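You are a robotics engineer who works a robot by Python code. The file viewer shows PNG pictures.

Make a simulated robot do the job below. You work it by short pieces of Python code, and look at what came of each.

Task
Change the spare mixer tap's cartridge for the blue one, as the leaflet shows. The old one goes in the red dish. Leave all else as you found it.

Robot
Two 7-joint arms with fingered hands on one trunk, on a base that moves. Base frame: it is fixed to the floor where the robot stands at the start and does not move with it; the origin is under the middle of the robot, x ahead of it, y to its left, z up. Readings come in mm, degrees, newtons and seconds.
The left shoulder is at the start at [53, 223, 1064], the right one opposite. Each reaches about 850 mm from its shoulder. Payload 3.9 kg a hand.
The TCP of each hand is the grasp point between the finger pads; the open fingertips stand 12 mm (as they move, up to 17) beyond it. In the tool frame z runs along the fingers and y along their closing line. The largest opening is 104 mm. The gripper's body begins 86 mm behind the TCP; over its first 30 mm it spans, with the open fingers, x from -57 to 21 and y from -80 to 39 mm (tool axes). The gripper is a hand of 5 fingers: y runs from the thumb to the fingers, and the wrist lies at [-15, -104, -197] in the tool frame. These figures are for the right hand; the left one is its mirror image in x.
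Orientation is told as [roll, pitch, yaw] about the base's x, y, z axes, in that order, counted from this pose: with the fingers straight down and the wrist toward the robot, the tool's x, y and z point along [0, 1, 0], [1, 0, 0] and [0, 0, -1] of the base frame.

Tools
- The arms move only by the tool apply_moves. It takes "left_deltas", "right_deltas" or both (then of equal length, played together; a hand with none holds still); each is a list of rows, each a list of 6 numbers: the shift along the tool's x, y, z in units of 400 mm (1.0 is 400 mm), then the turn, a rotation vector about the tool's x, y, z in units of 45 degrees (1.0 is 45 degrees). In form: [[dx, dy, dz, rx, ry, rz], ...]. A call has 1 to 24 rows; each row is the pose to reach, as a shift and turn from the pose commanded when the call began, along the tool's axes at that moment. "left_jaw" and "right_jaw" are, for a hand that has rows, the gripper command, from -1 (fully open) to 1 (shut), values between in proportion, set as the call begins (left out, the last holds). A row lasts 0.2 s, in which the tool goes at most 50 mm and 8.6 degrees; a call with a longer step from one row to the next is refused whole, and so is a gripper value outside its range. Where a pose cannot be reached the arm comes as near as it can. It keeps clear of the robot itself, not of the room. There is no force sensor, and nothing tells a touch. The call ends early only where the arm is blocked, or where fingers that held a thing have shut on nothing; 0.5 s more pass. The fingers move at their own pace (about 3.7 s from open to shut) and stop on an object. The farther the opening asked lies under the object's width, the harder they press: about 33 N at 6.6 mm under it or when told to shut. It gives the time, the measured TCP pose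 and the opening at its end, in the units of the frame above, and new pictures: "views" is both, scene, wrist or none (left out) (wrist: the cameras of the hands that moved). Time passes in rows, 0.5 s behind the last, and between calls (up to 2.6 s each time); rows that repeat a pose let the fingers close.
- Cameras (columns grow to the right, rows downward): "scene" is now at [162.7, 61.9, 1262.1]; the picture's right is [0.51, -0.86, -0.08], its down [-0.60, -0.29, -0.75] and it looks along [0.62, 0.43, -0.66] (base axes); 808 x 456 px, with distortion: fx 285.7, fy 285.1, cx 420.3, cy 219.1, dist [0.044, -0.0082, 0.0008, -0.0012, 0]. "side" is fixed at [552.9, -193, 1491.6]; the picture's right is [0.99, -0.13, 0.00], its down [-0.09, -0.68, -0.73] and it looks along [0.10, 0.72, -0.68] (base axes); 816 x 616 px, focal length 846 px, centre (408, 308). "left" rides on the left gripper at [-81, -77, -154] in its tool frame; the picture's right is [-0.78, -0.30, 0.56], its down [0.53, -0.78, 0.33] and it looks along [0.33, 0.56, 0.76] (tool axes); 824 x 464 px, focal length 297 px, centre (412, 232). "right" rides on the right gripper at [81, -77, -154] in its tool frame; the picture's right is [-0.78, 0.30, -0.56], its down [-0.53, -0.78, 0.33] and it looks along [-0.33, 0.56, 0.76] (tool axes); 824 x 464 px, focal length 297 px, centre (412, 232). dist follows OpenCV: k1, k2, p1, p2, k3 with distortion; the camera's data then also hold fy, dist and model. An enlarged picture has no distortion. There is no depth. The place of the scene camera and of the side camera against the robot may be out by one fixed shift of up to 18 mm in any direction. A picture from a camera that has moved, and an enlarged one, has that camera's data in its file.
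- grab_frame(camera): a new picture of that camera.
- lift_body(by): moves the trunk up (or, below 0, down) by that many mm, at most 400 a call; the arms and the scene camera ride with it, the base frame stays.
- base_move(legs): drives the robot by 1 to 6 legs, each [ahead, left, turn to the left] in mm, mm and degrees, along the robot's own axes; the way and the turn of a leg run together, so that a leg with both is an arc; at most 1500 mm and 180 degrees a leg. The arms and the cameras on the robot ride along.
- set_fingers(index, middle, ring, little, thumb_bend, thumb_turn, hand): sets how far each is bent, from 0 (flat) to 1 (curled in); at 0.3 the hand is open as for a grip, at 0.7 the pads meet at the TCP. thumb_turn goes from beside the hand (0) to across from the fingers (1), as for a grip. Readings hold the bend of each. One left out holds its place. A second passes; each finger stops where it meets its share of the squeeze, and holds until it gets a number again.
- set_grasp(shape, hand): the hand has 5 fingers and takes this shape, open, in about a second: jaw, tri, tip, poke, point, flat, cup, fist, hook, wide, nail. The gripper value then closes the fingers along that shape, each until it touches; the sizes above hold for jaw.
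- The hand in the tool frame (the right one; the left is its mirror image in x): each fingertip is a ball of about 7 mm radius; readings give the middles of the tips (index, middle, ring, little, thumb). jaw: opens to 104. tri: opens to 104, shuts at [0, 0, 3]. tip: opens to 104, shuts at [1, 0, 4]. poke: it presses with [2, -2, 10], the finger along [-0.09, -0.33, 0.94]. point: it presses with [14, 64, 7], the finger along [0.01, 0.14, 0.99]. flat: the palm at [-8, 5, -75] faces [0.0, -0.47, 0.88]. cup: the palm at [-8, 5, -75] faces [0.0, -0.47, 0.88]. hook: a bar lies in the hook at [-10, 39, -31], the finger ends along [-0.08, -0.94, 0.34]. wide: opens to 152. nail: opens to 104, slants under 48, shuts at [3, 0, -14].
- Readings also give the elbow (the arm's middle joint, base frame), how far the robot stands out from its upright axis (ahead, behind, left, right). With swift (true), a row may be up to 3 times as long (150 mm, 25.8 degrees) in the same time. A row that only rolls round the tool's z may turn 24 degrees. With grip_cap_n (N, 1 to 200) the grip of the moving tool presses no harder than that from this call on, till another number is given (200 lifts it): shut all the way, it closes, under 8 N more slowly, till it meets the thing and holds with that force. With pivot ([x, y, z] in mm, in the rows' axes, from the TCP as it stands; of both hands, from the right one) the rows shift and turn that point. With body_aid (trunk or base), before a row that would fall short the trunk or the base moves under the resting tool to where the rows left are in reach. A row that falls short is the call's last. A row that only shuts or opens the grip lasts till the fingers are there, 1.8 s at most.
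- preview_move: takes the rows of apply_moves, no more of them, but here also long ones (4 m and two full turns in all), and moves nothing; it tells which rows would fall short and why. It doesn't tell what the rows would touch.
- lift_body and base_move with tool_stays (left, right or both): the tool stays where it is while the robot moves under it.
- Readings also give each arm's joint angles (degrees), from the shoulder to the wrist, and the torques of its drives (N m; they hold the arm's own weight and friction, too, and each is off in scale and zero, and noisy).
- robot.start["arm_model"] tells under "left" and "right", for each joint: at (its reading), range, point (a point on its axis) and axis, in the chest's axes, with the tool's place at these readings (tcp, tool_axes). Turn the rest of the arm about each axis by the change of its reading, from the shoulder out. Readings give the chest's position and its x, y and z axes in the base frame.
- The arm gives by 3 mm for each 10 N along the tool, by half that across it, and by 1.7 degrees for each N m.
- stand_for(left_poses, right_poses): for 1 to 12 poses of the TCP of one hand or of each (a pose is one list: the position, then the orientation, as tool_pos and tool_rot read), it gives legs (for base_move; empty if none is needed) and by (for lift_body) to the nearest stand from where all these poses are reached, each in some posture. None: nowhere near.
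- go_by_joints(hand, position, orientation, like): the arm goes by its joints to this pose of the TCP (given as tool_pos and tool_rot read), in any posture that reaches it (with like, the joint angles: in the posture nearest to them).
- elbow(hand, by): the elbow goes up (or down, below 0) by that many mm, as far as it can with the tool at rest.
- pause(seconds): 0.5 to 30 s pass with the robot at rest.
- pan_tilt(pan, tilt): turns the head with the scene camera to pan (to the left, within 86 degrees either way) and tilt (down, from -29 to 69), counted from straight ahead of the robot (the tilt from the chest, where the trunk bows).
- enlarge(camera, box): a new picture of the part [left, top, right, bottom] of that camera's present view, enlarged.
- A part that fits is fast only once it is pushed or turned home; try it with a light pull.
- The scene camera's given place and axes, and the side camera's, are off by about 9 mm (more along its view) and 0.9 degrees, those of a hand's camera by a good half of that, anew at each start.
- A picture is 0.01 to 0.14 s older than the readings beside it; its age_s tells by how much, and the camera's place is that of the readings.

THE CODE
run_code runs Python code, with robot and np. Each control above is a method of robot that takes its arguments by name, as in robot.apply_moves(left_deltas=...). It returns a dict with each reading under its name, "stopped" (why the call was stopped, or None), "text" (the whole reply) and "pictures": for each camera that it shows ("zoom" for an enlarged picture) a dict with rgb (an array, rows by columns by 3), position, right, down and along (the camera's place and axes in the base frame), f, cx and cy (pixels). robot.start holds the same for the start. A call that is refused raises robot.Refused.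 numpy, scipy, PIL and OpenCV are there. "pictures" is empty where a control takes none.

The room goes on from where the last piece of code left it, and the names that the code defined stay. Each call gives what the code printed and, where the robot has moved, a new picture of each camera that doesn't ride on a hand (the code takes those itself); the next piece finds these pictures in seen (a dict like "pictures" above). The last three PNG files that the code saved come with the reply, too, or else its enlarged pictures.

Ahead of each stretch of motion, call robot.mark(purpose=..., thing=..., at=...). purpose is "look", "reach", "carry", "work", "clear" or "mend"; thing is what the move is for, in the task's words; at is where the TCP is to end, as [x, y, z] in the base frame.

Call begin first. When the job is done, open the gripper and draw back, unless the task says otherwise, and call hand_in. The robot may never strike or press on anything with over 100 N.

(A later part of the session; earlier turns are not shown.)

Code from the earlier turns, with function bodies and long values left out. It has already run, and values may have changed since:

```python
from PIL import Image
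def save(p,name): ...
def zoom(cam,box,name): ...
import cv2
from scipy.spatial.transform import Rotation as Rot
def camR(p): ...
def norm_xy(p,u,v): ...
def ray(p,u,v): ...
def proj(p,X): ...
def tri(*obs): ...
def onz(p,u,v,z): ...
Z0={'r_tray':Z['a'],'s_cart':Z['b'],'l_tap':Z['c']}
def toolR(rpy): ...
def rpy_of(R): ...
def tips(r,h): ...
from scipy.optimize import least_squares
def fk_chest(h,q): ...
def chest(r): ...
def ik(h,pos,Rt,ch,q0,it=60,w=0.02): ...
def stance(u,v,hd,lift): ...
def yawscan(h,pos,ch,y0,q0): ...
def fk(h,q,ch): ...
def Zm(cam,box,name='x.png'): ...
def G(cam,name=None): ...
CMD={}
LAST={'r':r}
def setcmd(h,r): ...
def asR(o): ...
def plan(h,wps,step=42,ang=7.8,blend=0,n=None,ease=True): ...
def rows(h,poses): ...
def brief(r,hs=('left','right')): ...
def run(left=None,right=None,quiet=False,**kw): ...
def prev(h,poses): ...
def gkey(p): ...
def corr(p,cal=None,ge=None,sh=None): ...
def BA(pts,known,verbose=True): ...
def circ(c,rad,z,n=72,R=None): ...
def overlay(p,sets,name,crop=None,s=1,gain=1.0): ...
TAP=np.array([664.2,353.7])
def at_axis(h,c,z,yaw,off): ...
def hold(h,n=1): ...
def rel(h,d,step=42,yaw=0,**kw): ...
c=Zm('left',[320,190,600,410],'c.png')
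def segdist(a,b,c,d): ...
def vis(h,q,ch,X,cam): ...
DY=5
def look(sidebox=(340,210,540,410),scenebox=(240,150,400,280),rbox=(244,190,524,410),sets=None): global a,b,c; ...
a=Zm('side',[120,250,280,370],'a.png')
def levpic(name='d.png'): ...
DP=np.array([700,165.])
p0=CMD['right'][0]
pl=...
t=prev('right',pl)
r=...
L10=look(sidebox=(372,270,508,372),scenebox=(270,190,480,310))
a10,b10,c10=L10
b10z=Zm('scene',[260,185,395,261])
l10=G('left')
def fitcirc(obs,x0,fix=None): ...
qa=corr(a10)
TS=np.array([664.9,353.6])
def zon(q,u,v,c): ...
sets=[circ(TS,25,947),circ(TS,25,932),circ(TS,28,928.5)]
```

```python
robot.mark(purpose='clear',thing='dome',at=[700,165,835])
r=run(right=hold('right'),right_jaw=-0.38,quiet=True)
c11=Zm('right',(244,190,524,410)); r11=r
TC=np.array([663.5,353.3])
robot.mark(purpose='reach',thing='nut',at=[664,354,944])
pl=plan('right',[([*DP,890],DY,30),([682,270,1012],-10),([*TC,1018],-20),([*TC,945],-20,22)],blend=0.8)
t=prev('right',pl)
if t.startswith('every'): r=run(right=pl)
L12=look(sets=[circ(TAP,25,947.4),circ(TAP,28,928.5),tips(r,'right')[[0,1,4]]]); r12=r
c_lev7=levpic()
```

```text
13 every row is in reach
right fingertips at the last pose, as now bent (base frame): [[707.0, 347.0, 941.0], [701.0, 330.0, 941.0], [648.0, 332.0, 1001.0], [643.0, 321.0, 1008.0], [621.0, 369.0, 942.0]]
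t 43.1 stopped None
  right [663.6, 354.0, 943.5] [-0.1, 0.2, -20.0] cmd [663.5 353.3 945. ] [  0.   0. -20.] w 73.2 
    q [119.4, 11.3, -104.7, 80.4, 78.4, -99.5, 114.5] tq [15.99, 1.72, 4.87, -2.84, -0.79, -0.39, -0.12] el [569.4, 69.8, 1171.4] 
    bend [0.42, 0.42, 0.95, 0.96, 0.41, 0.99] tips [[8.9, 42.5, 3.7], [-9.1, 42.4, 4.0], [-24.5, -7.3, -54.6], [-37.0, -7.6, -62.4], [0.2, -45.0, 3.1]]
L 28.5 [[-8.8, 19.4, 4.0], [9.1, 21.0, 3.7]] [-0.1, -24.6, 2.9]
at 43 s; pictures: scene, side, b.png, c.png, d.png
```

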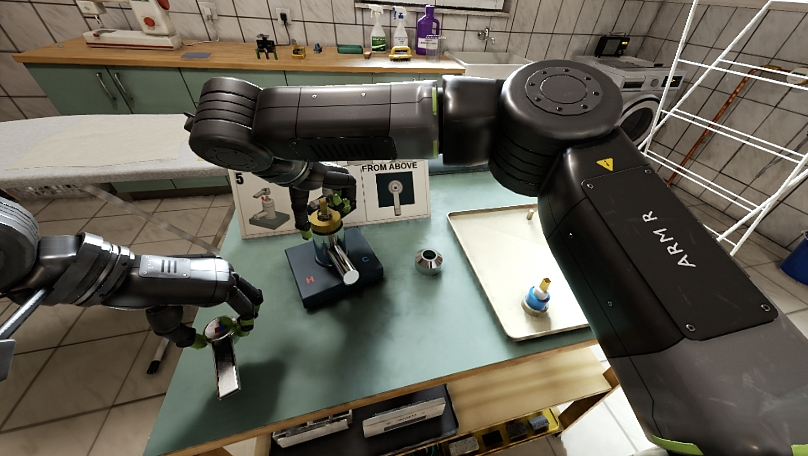

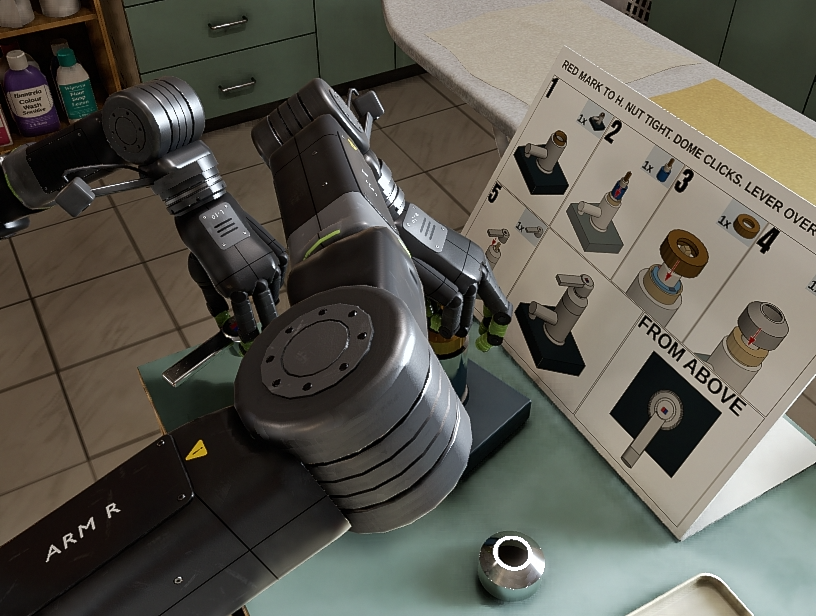

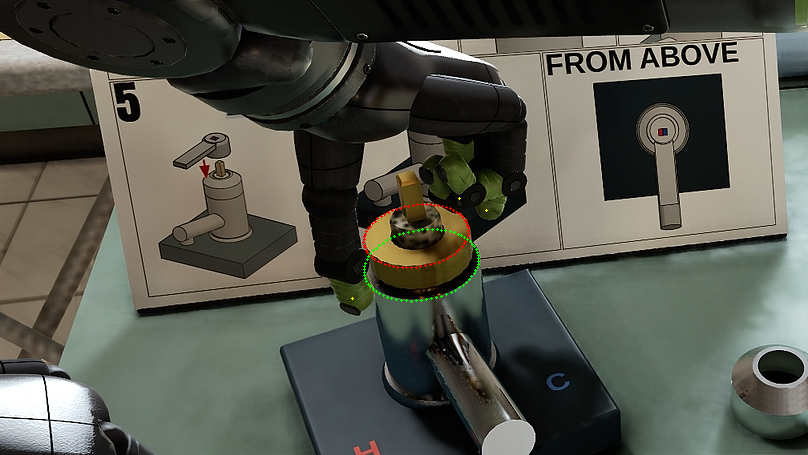

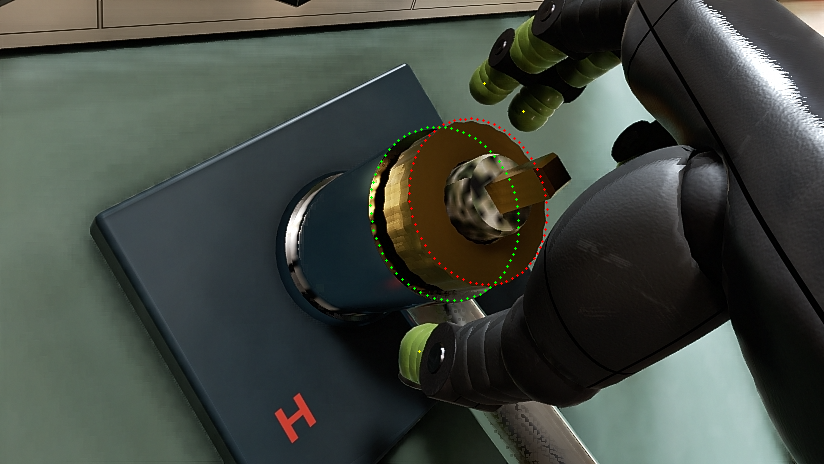

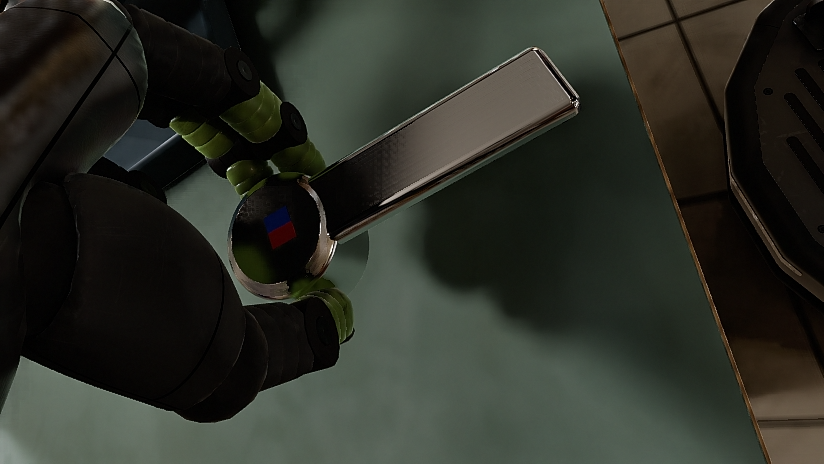

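```python
def roll(h,deg,step=13,ease=True):
    n=int(np.ceil(abs(deg)/step))+(1 if ease else 0); w=np.ones(n)
    if ease and n>2: w[0]=w[-1]=.5
    p,R=CMD[h]; return [(p.copy(),Rot.from_euler('z',deg*s,degrees=True).as_matrix()@R) for s in np.cumsum(w)/w.sum()]
prev('right',roll('right',155))
robot.mark(purpose='work',thing='nut',at=[664,354,944])
r=run(right=hold('right'),right_jaw=1,grip_cap_n=200)
c13=Zm('right',(344,240,481,345),'d.png')
r=run(right=roll('right',35,step=6))
L14=look(rbox=(344,240,481,345)); save(c13,'d.png')
```

```text
13 every row is in reach
right fingertips at the last pose, as now bent (base frame): [[627.0, 377.0, 941.0], [639.0, 390.0, 941.0], [686.0, 366.0, 1000.0], [695.0, 374.0, 1007.0], [695.0, 322.0, 942.0]]
t 45.3 stopped None
  right [663.3, 353.4, 944.4] [-0.1, 0.1, -20.0] cmd [663.5 353.3 945. ] [  0.   0. -20.] w 34.3 
    q [119.4, 11.4, -104.7, 80.5, 78.3, -99.5, 114.5] tq [16.77, 0.19, 5.59, -2.92, -0.53, -0.32, -0.06] el [569.4, 69.8, 1171.4] 
    bend [0.54, 0.56, 0.99, 1.0, 0.55, 1.0] tips [[9.3, 26.4, 4.5], [-10.2, 26.0, 3.9], [-25.1, -6.8, -60.3], [-36.6, -7.2, -67.1], [0.1, -28.8, 2.6]]
t 47.0 stopped None
  right [665.2, 352.9, 944.3] [-0.2, -0.3, 15.0] cmd [663.5 353.3 945. ] [ 0.  0. 15.] w 33.2 
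    q [118.9, 22.7, -102.9, 93.7, 70.8, -81.4, 87.9] tq [15.31, 0.02, 6.53, -1.25, -0.16, -0.19, -0.21] el [587.4, 10.8, 1166.9] 
    bend [0.54, 0.56, 1.0, 1.0, 0.55, 1.0] tips [[9.3, 26.4, 4.5], [-8.0, 26.8, 3.7], [-25.3, -4.4, -66.1], [-36.9, -5.4, -70.5], [0.1, -28.8, 2.6]]
at 47 s; pictures: scene, side, b.png, c.png, d.png
```

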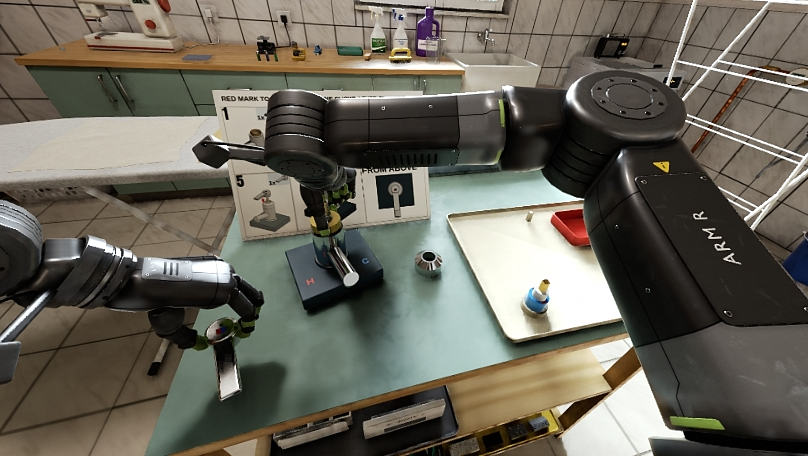

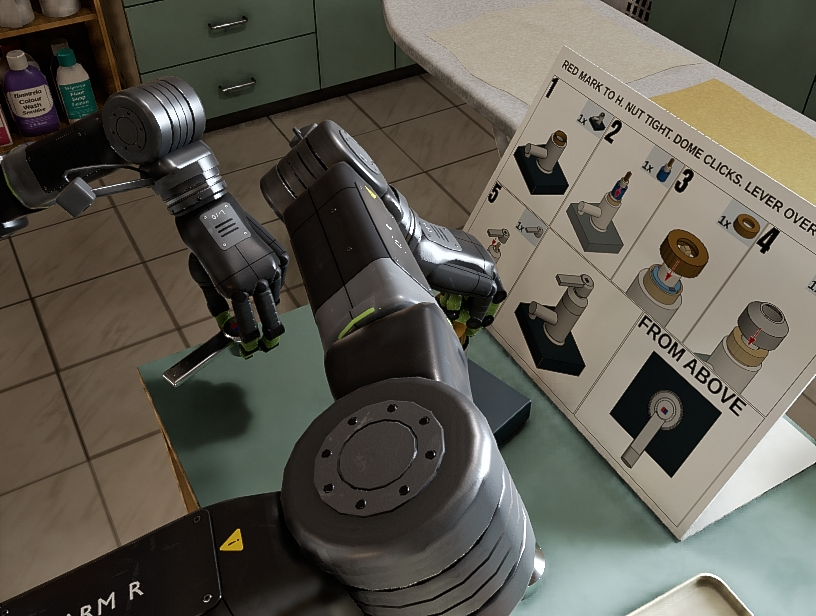

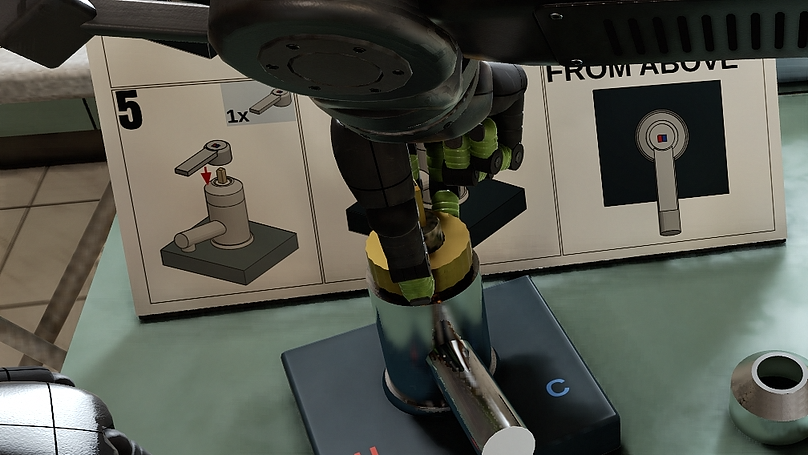

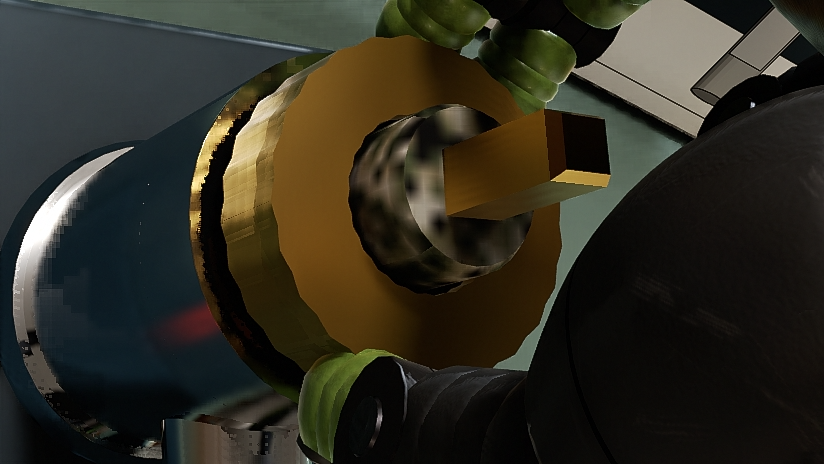

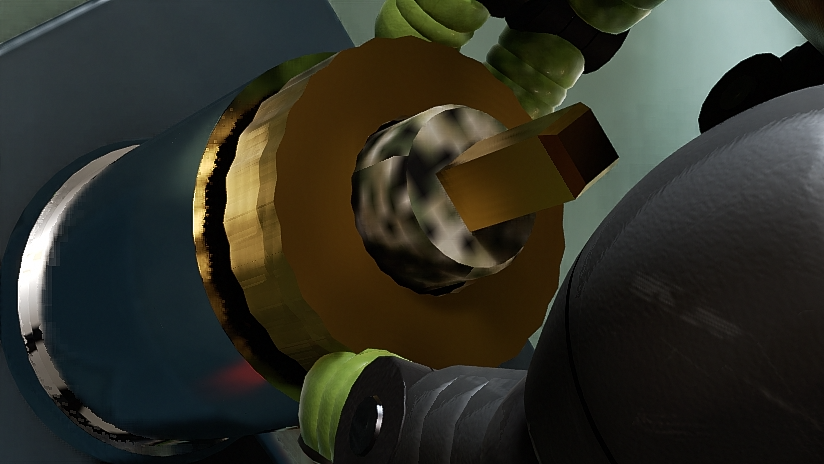

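```python
c14=c
r=run(right=roll('right',112.5))
L15=look(sidebox=(372,270,508,372),rbox=(344,240,481,345)); c15=c
```

```text
t 49.4 stopped None
  right [664.9, 355.7, 945.8] [-0.2, -0.3, 127.5] cmd [663.5 353.3 945. ] [  0.    0.  127.5] w 32.5 
    q [101.9, 23.5, -79.7, 60.3, 119.0, -82.2, -59.8] tq [17.54, 1.28, 5.27, -0.01, 0.89, -1.17, 0.05] el [602.3, 13.1, 1085.2] 
    bend [0.54, 0.55, 1.0, 1.0, 0.58, 1.0] tips [[9.3, 26.4, 4.5], [-7.8, 25.7, 5.1], [-25.3, -4.4, -66.1], [-36.9, -5.4, -70.5], [-2.1, -28.8, 3.5]]
at 49 s; pictures: scene, side, a.png, b.png, c.png
```

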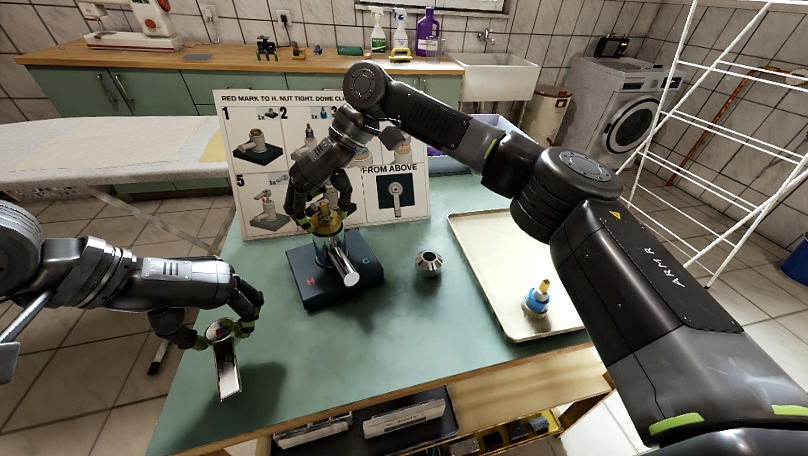

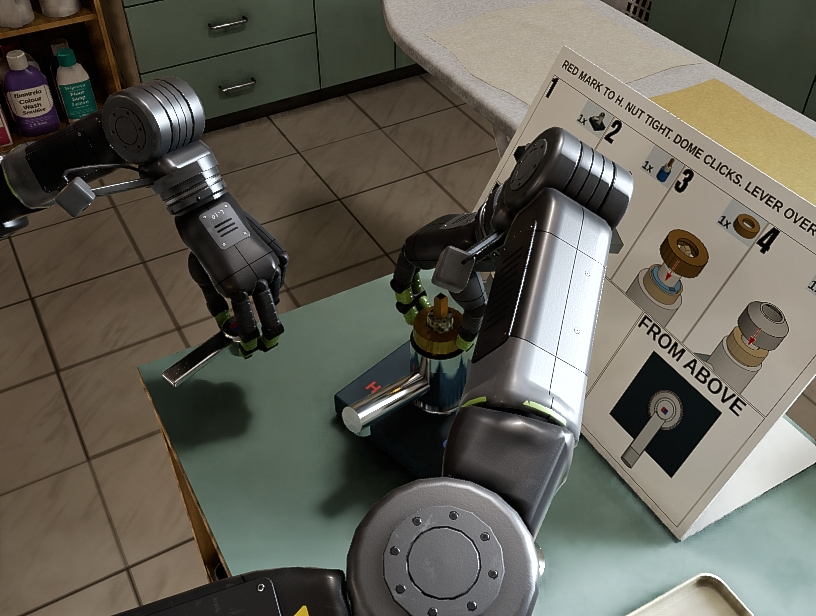

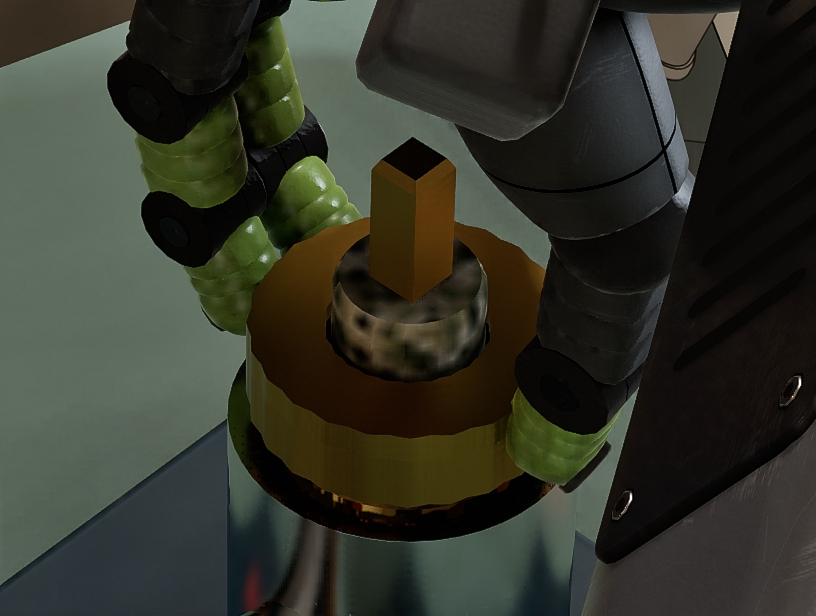

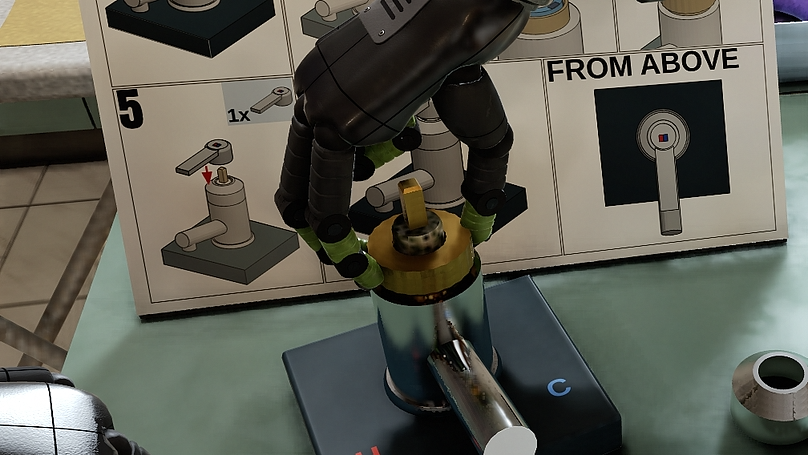

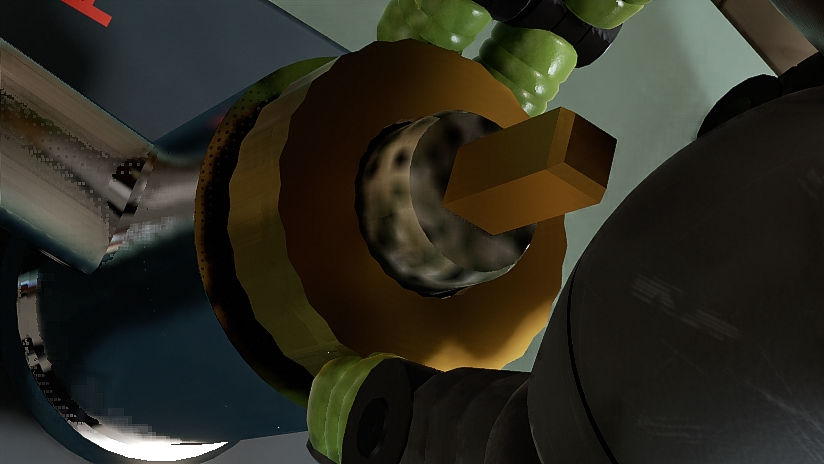

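```python
from scipy.ndimage import map_coordinates, gaussian_filter
def projN(q,X):
    c=(np.asarray(X)-q['position'])@camR(q).T; return np.stack([q['f']*c[:,0]/c[:,2]+q['cx'],q['f']*c[:,1]/c[:,2]+q['cy']],1)
def strip(ps,box,s=3,gain=1.8,name='d.png'):
    ims=[]
    for p in ps:
        im=np.asarray(p['rgb'])[box[1]:box[3],box[0]:box[2]]; im=(255*(im/255.)**(1/gain)).astype(np.uint8)
        ims.append(cv2.resize(im,None,fx=s,fy=s,interpolation=cv2.INTER_CUBIC))
    Image.fromarray(np.hstack(ims)).save(name)
NUT=[a10,L15[0]]
def unscrew(z):
    run(right=hold('right')+roll('right',-20-rpy_of(CMD['right'][1])[2],step=19),right_jaw=-0.27,quiet=True)
    run(right=[(np.array([*TC,z]),CMD['right'][1])]*2,right_jaw=1,grip_cap_n=22,quiet=True)
    pl=roll('right',150); pl[-1]=(pl[-1][0]+[0,0,2.5],pl[-1][1])
    return run(right=pl)
robot.mark(purpose='work',thing='nut',at=[664,354,945])
r=unscrew(945.6)
L16=look(sidebox=(372,270,508,372),rbox=(344,240,481,345)); NUT.append(a)
strip(NUT,(340,300,480,560))
```

```text
t 58.1 stopped None
  right [664.1, 355.3, 945.4] [-0.3, -0.2, 129.9] cmd [663.5 353.3 948.1] [  0.   0. 130.] w 37.9 
    q [102.6, 22.9, -80.9, 59.0, 120.4, -83.2, -62.6] tq [19.96, 2.29, 6.06, -0.12, 1.13, -0.94, 0.14] el [602.8, 17.6, 1088.0] 
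    bend [0.54, 0.54, 1.0, 1.0, 0.57, 1.0] tips [[8.4, 27.9, 4.7], [-9.9, 27.0, 4.4], [-25.0, -4.1, -64.3], [-36.7, -6.3, -71.1], [-1.5, -29.2, 3.4]]
at 58 s; pictures: scene, side, b.png, c.png, d.png
```

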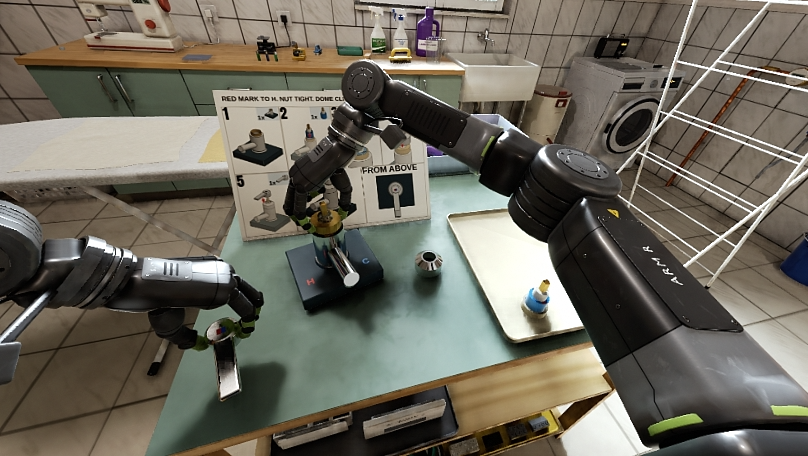

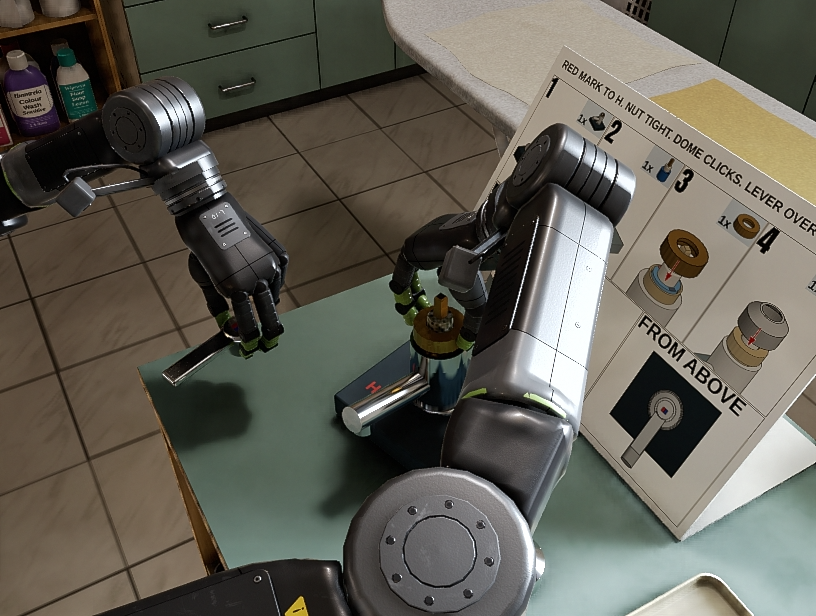

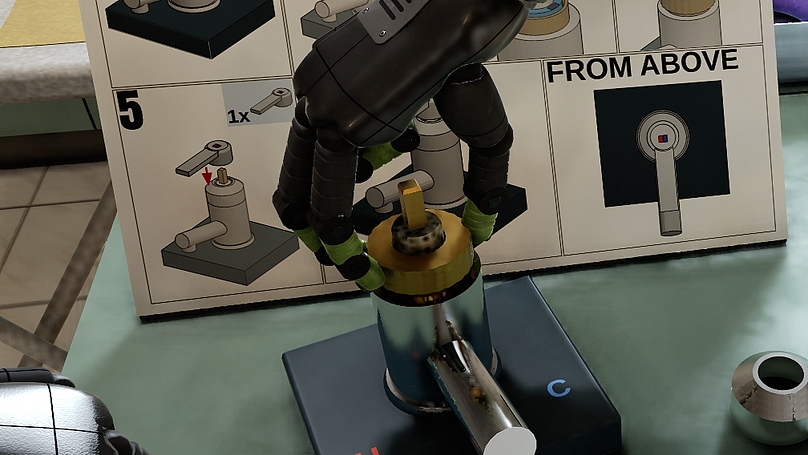

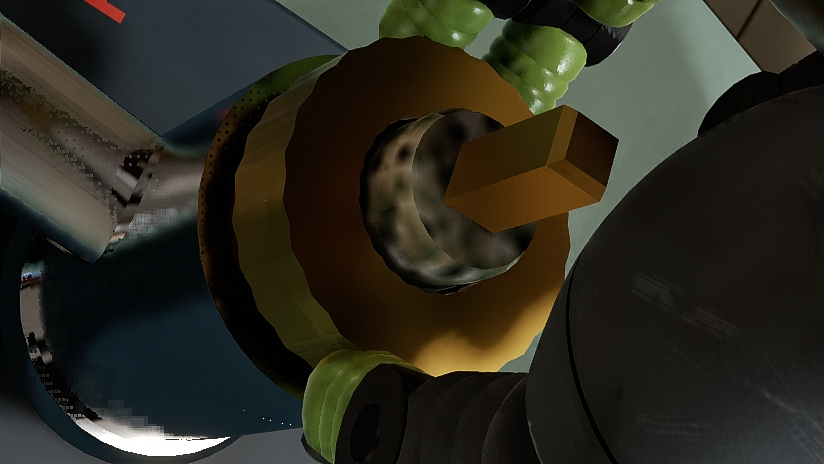

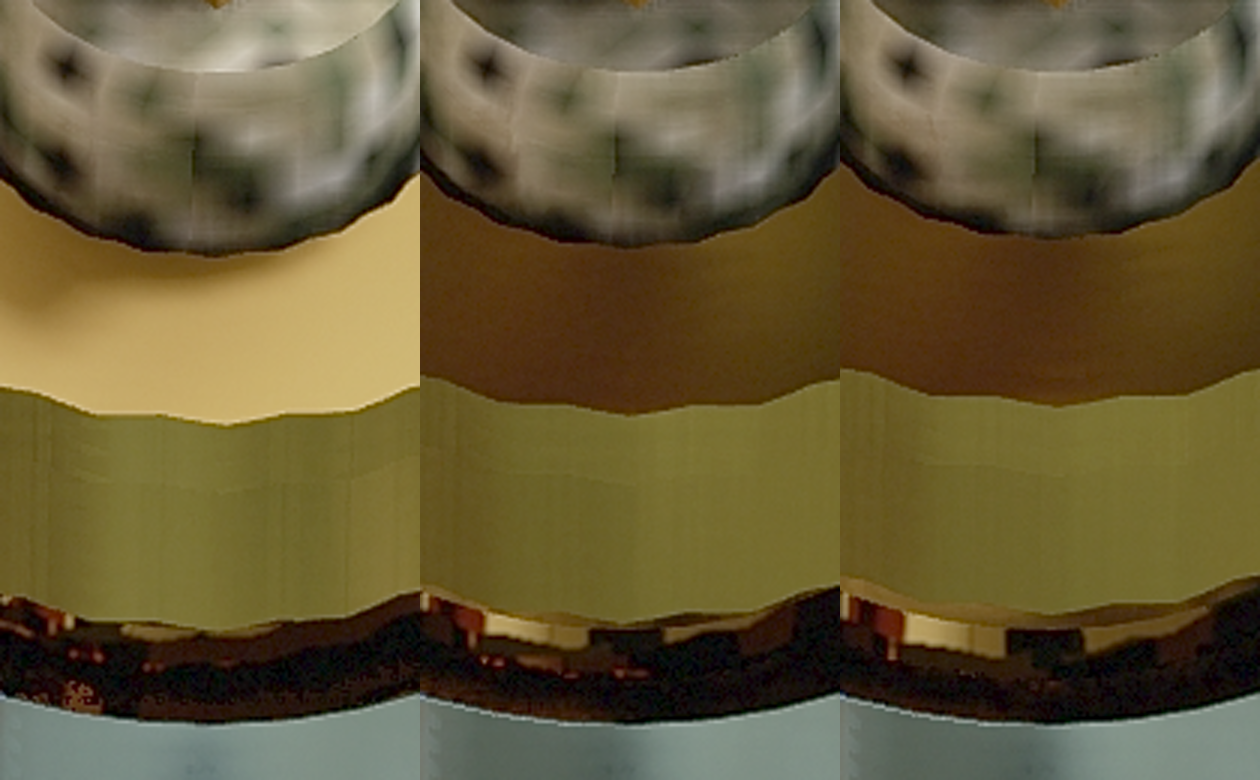

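```python
def unscrew(z,up=2.5):
    run(right=hold('right')+roll('right',-20-rpy_of(CMD['right'][1])[2],step=19),right_jaw=-0.27,quiet=True)
    n=1 if abs(z-CMD['right'][0][2])<0.05 else 2
    run(right=[(np.array([*TC,z]),CMD['right'][1])]*n,right_jaw=1,grip_cap_n=20,quiet=True)
    pl=roll('right',150); pl[-1]=(pl[-1][0]+[0,0,up],pl[-1][1])
    return run(right=pl)
r=unscrew(948.1,3)
L17=look(sidebox=(372,270,508,372),rbox=(344,240,481,345)); NUT.append(a)
strip(NUT,(350,300,470,560))
print(r['left_gripper_width'],r['left_fingertips'])
```

```text
t 66.7 stopped None
  right [664.5, 356.5, 950.1] [-0.5, -0.4, 130.2] cmd [663.5 353.3 951.1] [  0.   0. 130.] w 37.6 
    q [104.3, 23.0, -83.3, 58.8, 123.0, -82.6, -63.4] tq [19.39, 1.24, 5.64, -0.25, 0.95, -0.9, 0.06] el [599.3, 19.2, 1095.9] 
    bend [0.54, 0.55, 1.0, 1.0, 0.58, 1.0] tips [[9.1, 28.0, 4.0], [-9.2, 27.3, 3.6], [-25.0, -4.1, -65.1], [-37.7, -5.8, -71.2], [-2.0, -29.0, 3.1]]
27.8 [[-8.8, 19.4, 4.0], [8.9, 21.0, 4.4], [25.3, -4.0, -66.3], [37.2, -6.4, -71.3], [-0.1, -24.6, 2.9]]
at 67 s; pictures: scene, side, b.png, c.png, d.png
```

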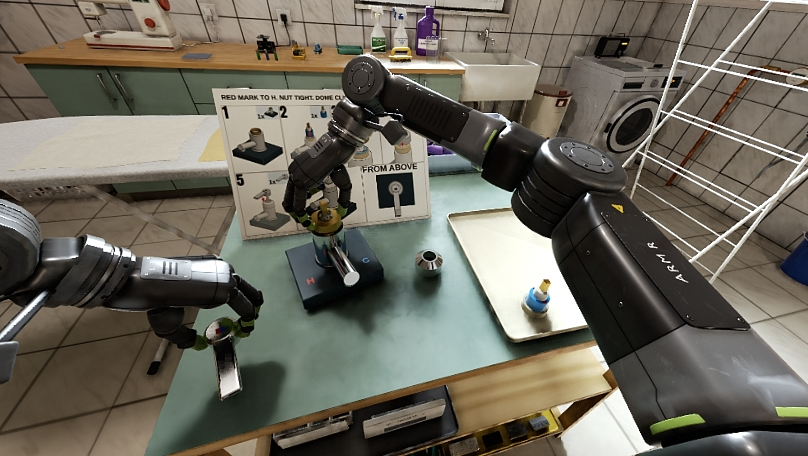

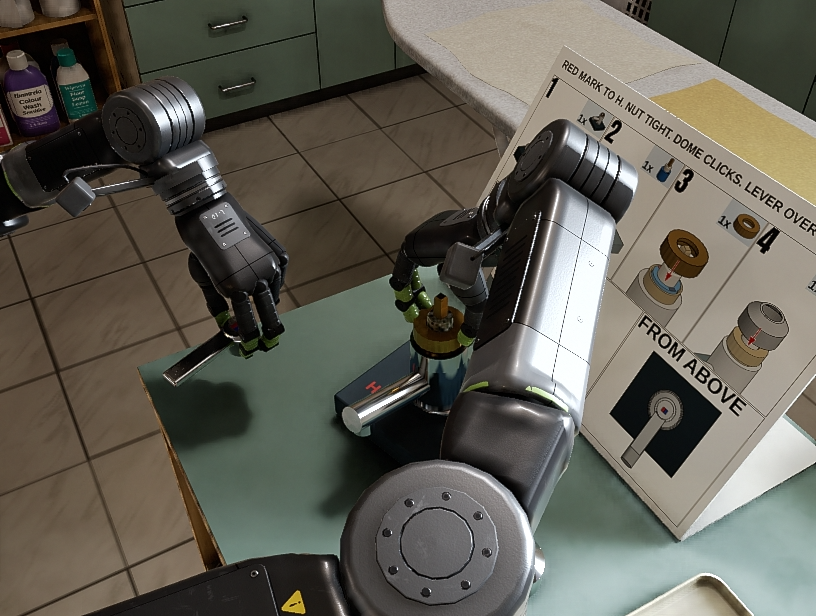

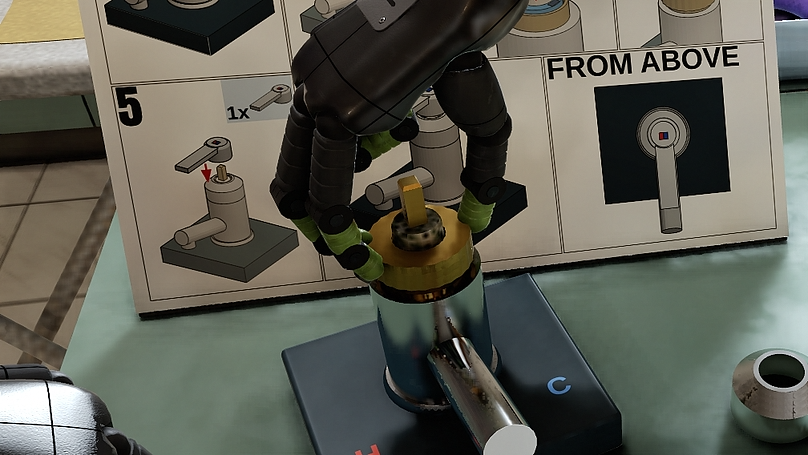

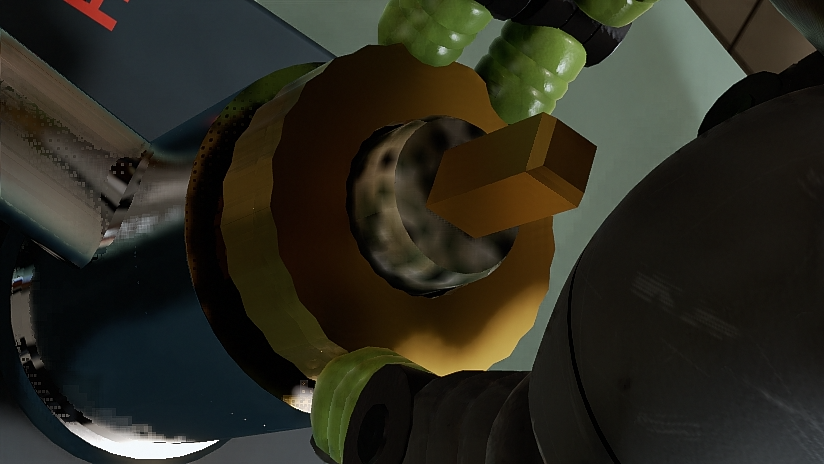

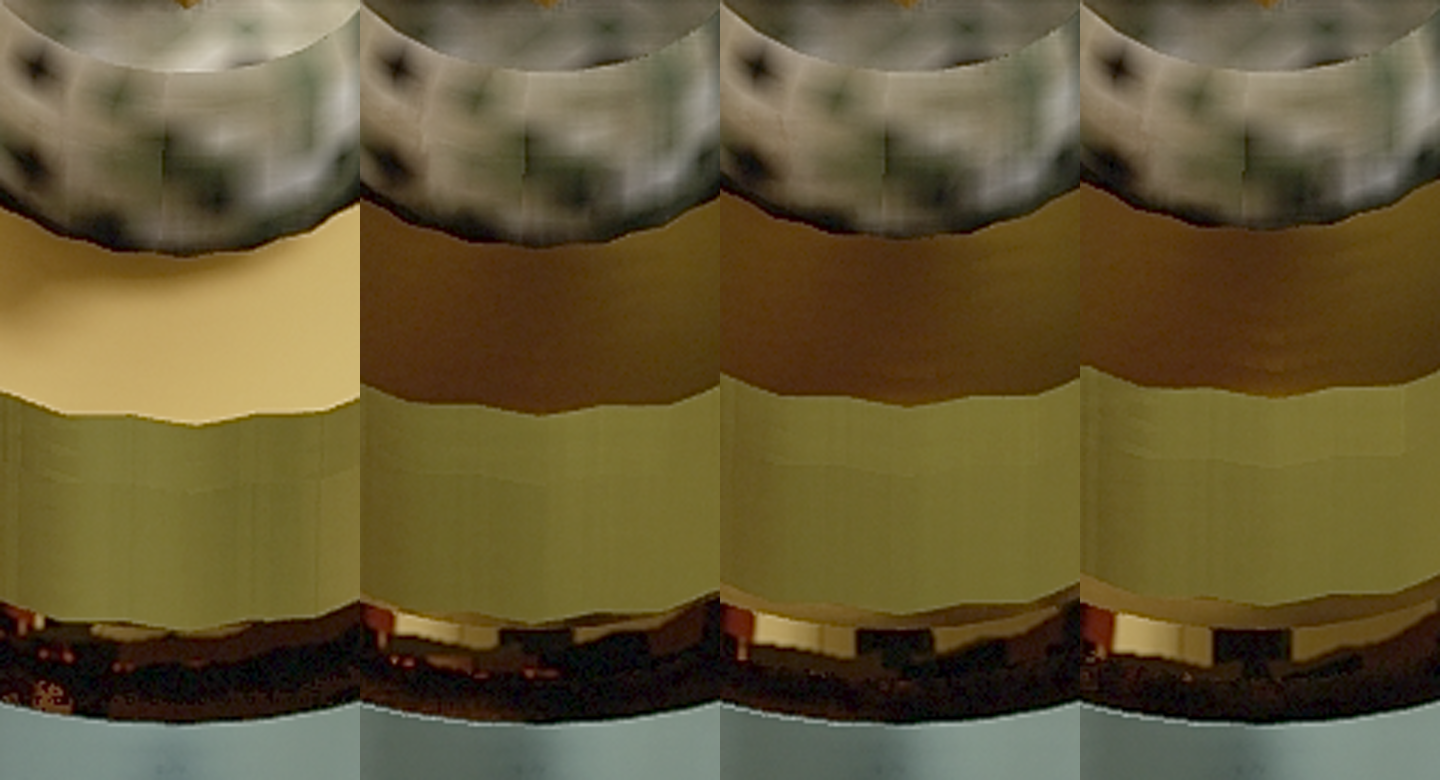

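```python
r=unscrew(947.3,3)
L18=look(sidebox=(372,270,508,372),rbox=(344,240,481,345)); NUT.append(a)
strip([NUT[0]]+NUT[-3:],(350,300,470,560))
print(r['left_gripper_width'],r['left_fingertips'])
```

```text
t 74.4 stopped None
  right [666.2, 354.6, 949.0] [-0.4, -0.2, 130.0] cmd [663.5 353.3 950.3] [  0.   0. 130.] w 38.3 
    q [103.9, 23.0, -83.0, 58.9, 122.5, -82.6, -63.2] tq [18.93, 0.98, 6.07, -0.82, 1.03, -0.74, 0.02] el [601.2, 16.9, 1095.5] 
    bend [0.54, 0.54, 1.0, 1.0, 0.58, 1.0] tips [[9.1, 28.0, 4.5], [-9.4, 28.5, 3.9], [-25.2, -3.7, -66.4], [-36.7, -4.8, -71.7], [-1.8, -27.4, 2.9]]
27.9 [[-8.8, 19.4, 4.0], [8.9, 21.0, 4.4], [25.3, -4.0, -66.3], [37.2, -6.4, -71.3], [0.2, -25.1, 3.2]]
at 74 s; pictures: scene, side, b.png, c.png, d.png
```

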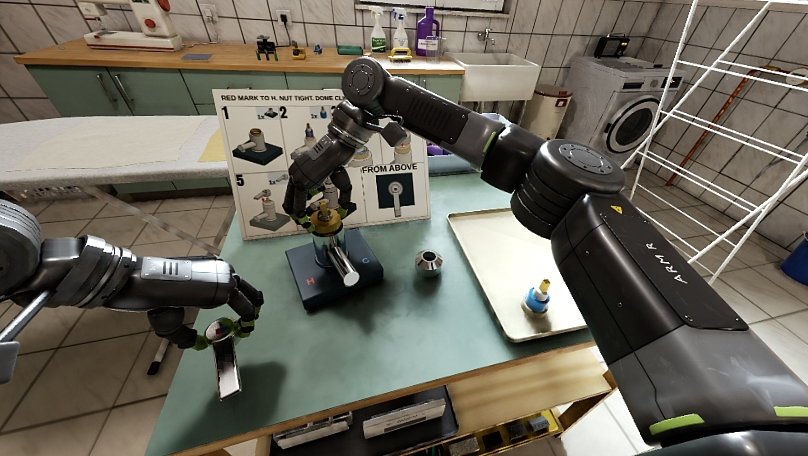

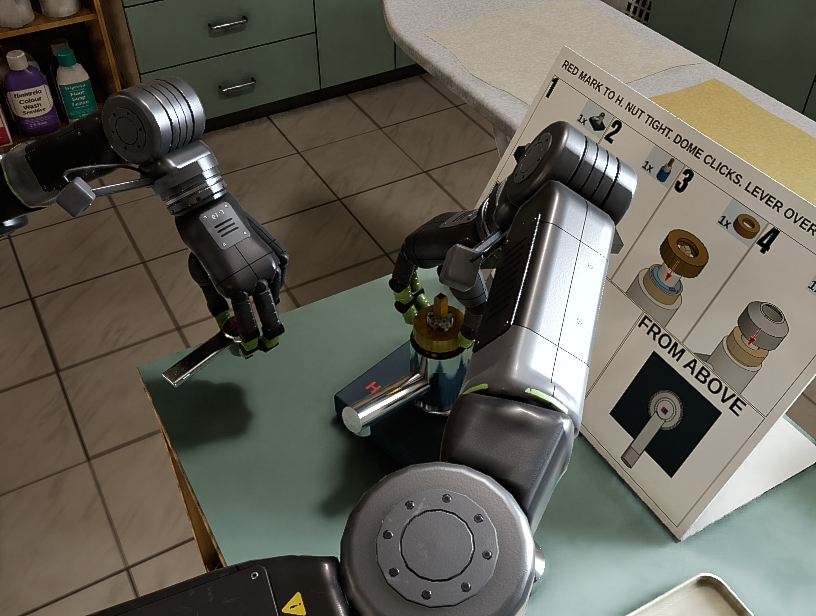

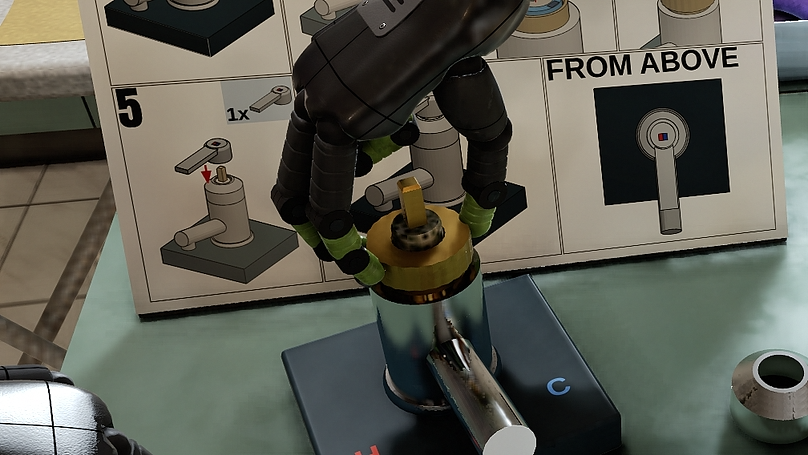

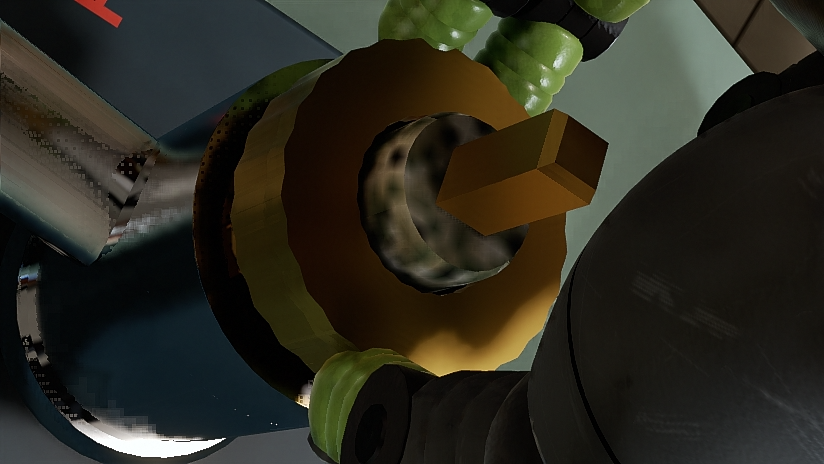

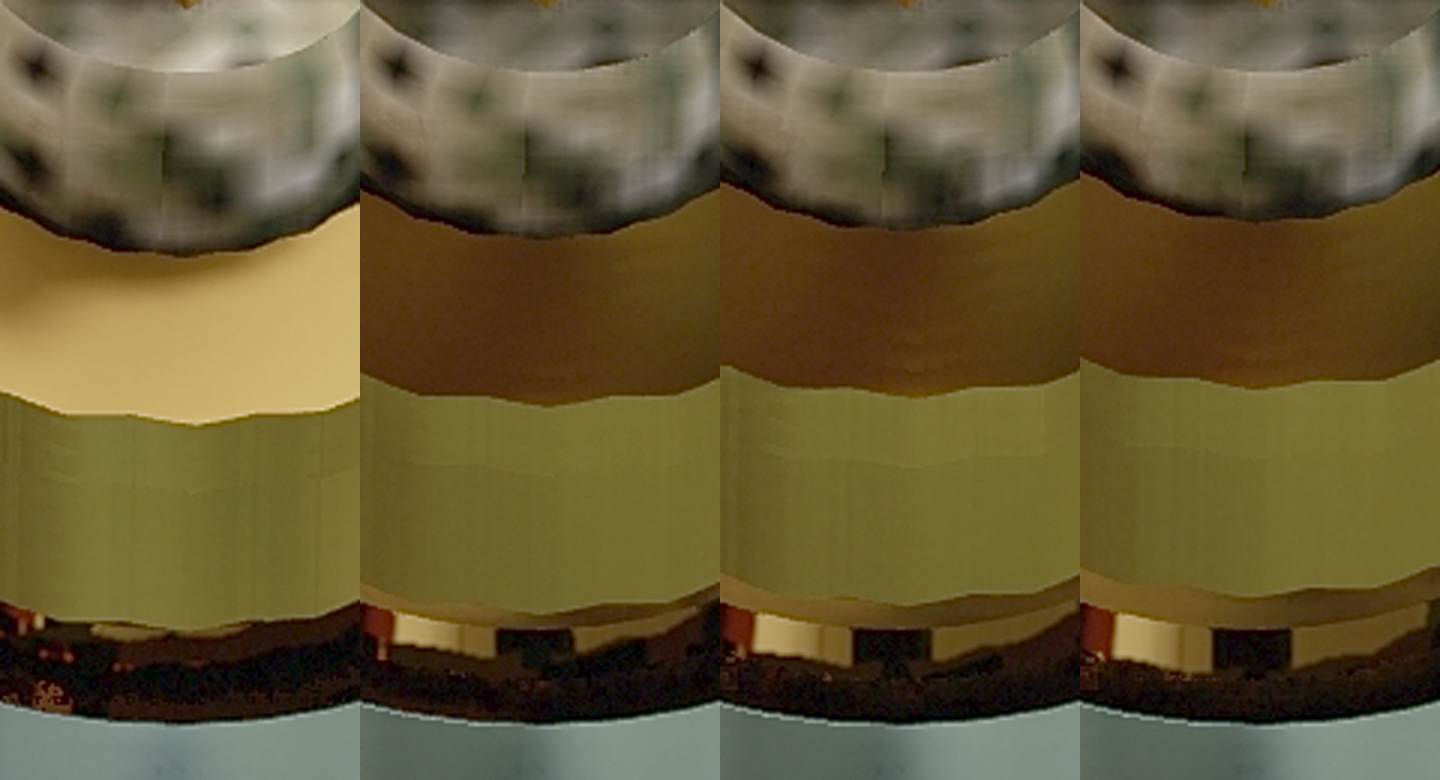

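```python
r=unscrew(948.3,3.5)
L19=look(sidebox=(372,270,508,372),rbox=(344,240,481,345)); NUT.append(a)
strip([NUT[0]]+NUT[-3:],(350,300,470,560))
print(r['left_gripper_width'],r['left_fingertips'])
```

```text
t 81.9 stopped None
  right [665.6, 355.6, 951.7] [-0.3, -0.3, 130.0] cmd [663.5 353.3 951.8] [  0.   0. 130.] w 38.6 
    q [105.1, 22.9, -85.2, 58.3, 124.4, -82.0, -63.8] tq [19.06, 0.95, 5.78, -0.53, 1.12, -1.26, 0.11] el [602.9, 16.0, 1102.3] 
    bend [0.54, 0.55, 1.0, 1.0, 0.58, 1.0] tips [[9.1, 27.6, 4.5], [-9.4, 26.7, 4.4], [-24.5, -5.0, -64.4], [-37.2, -6.2, -71.1], [-0.6, -28.7, 2.9]]
27.9 [[-8.8, 19.4, 4.0], [8.9, 21.0, 4.4], [25.3, -4.0, -66.3], [37.2, -6.4, -71.3], [0.2, -25.1, 3.2]]
at 82 s; pictures: scene, side, b.png, c.png, d.png
```

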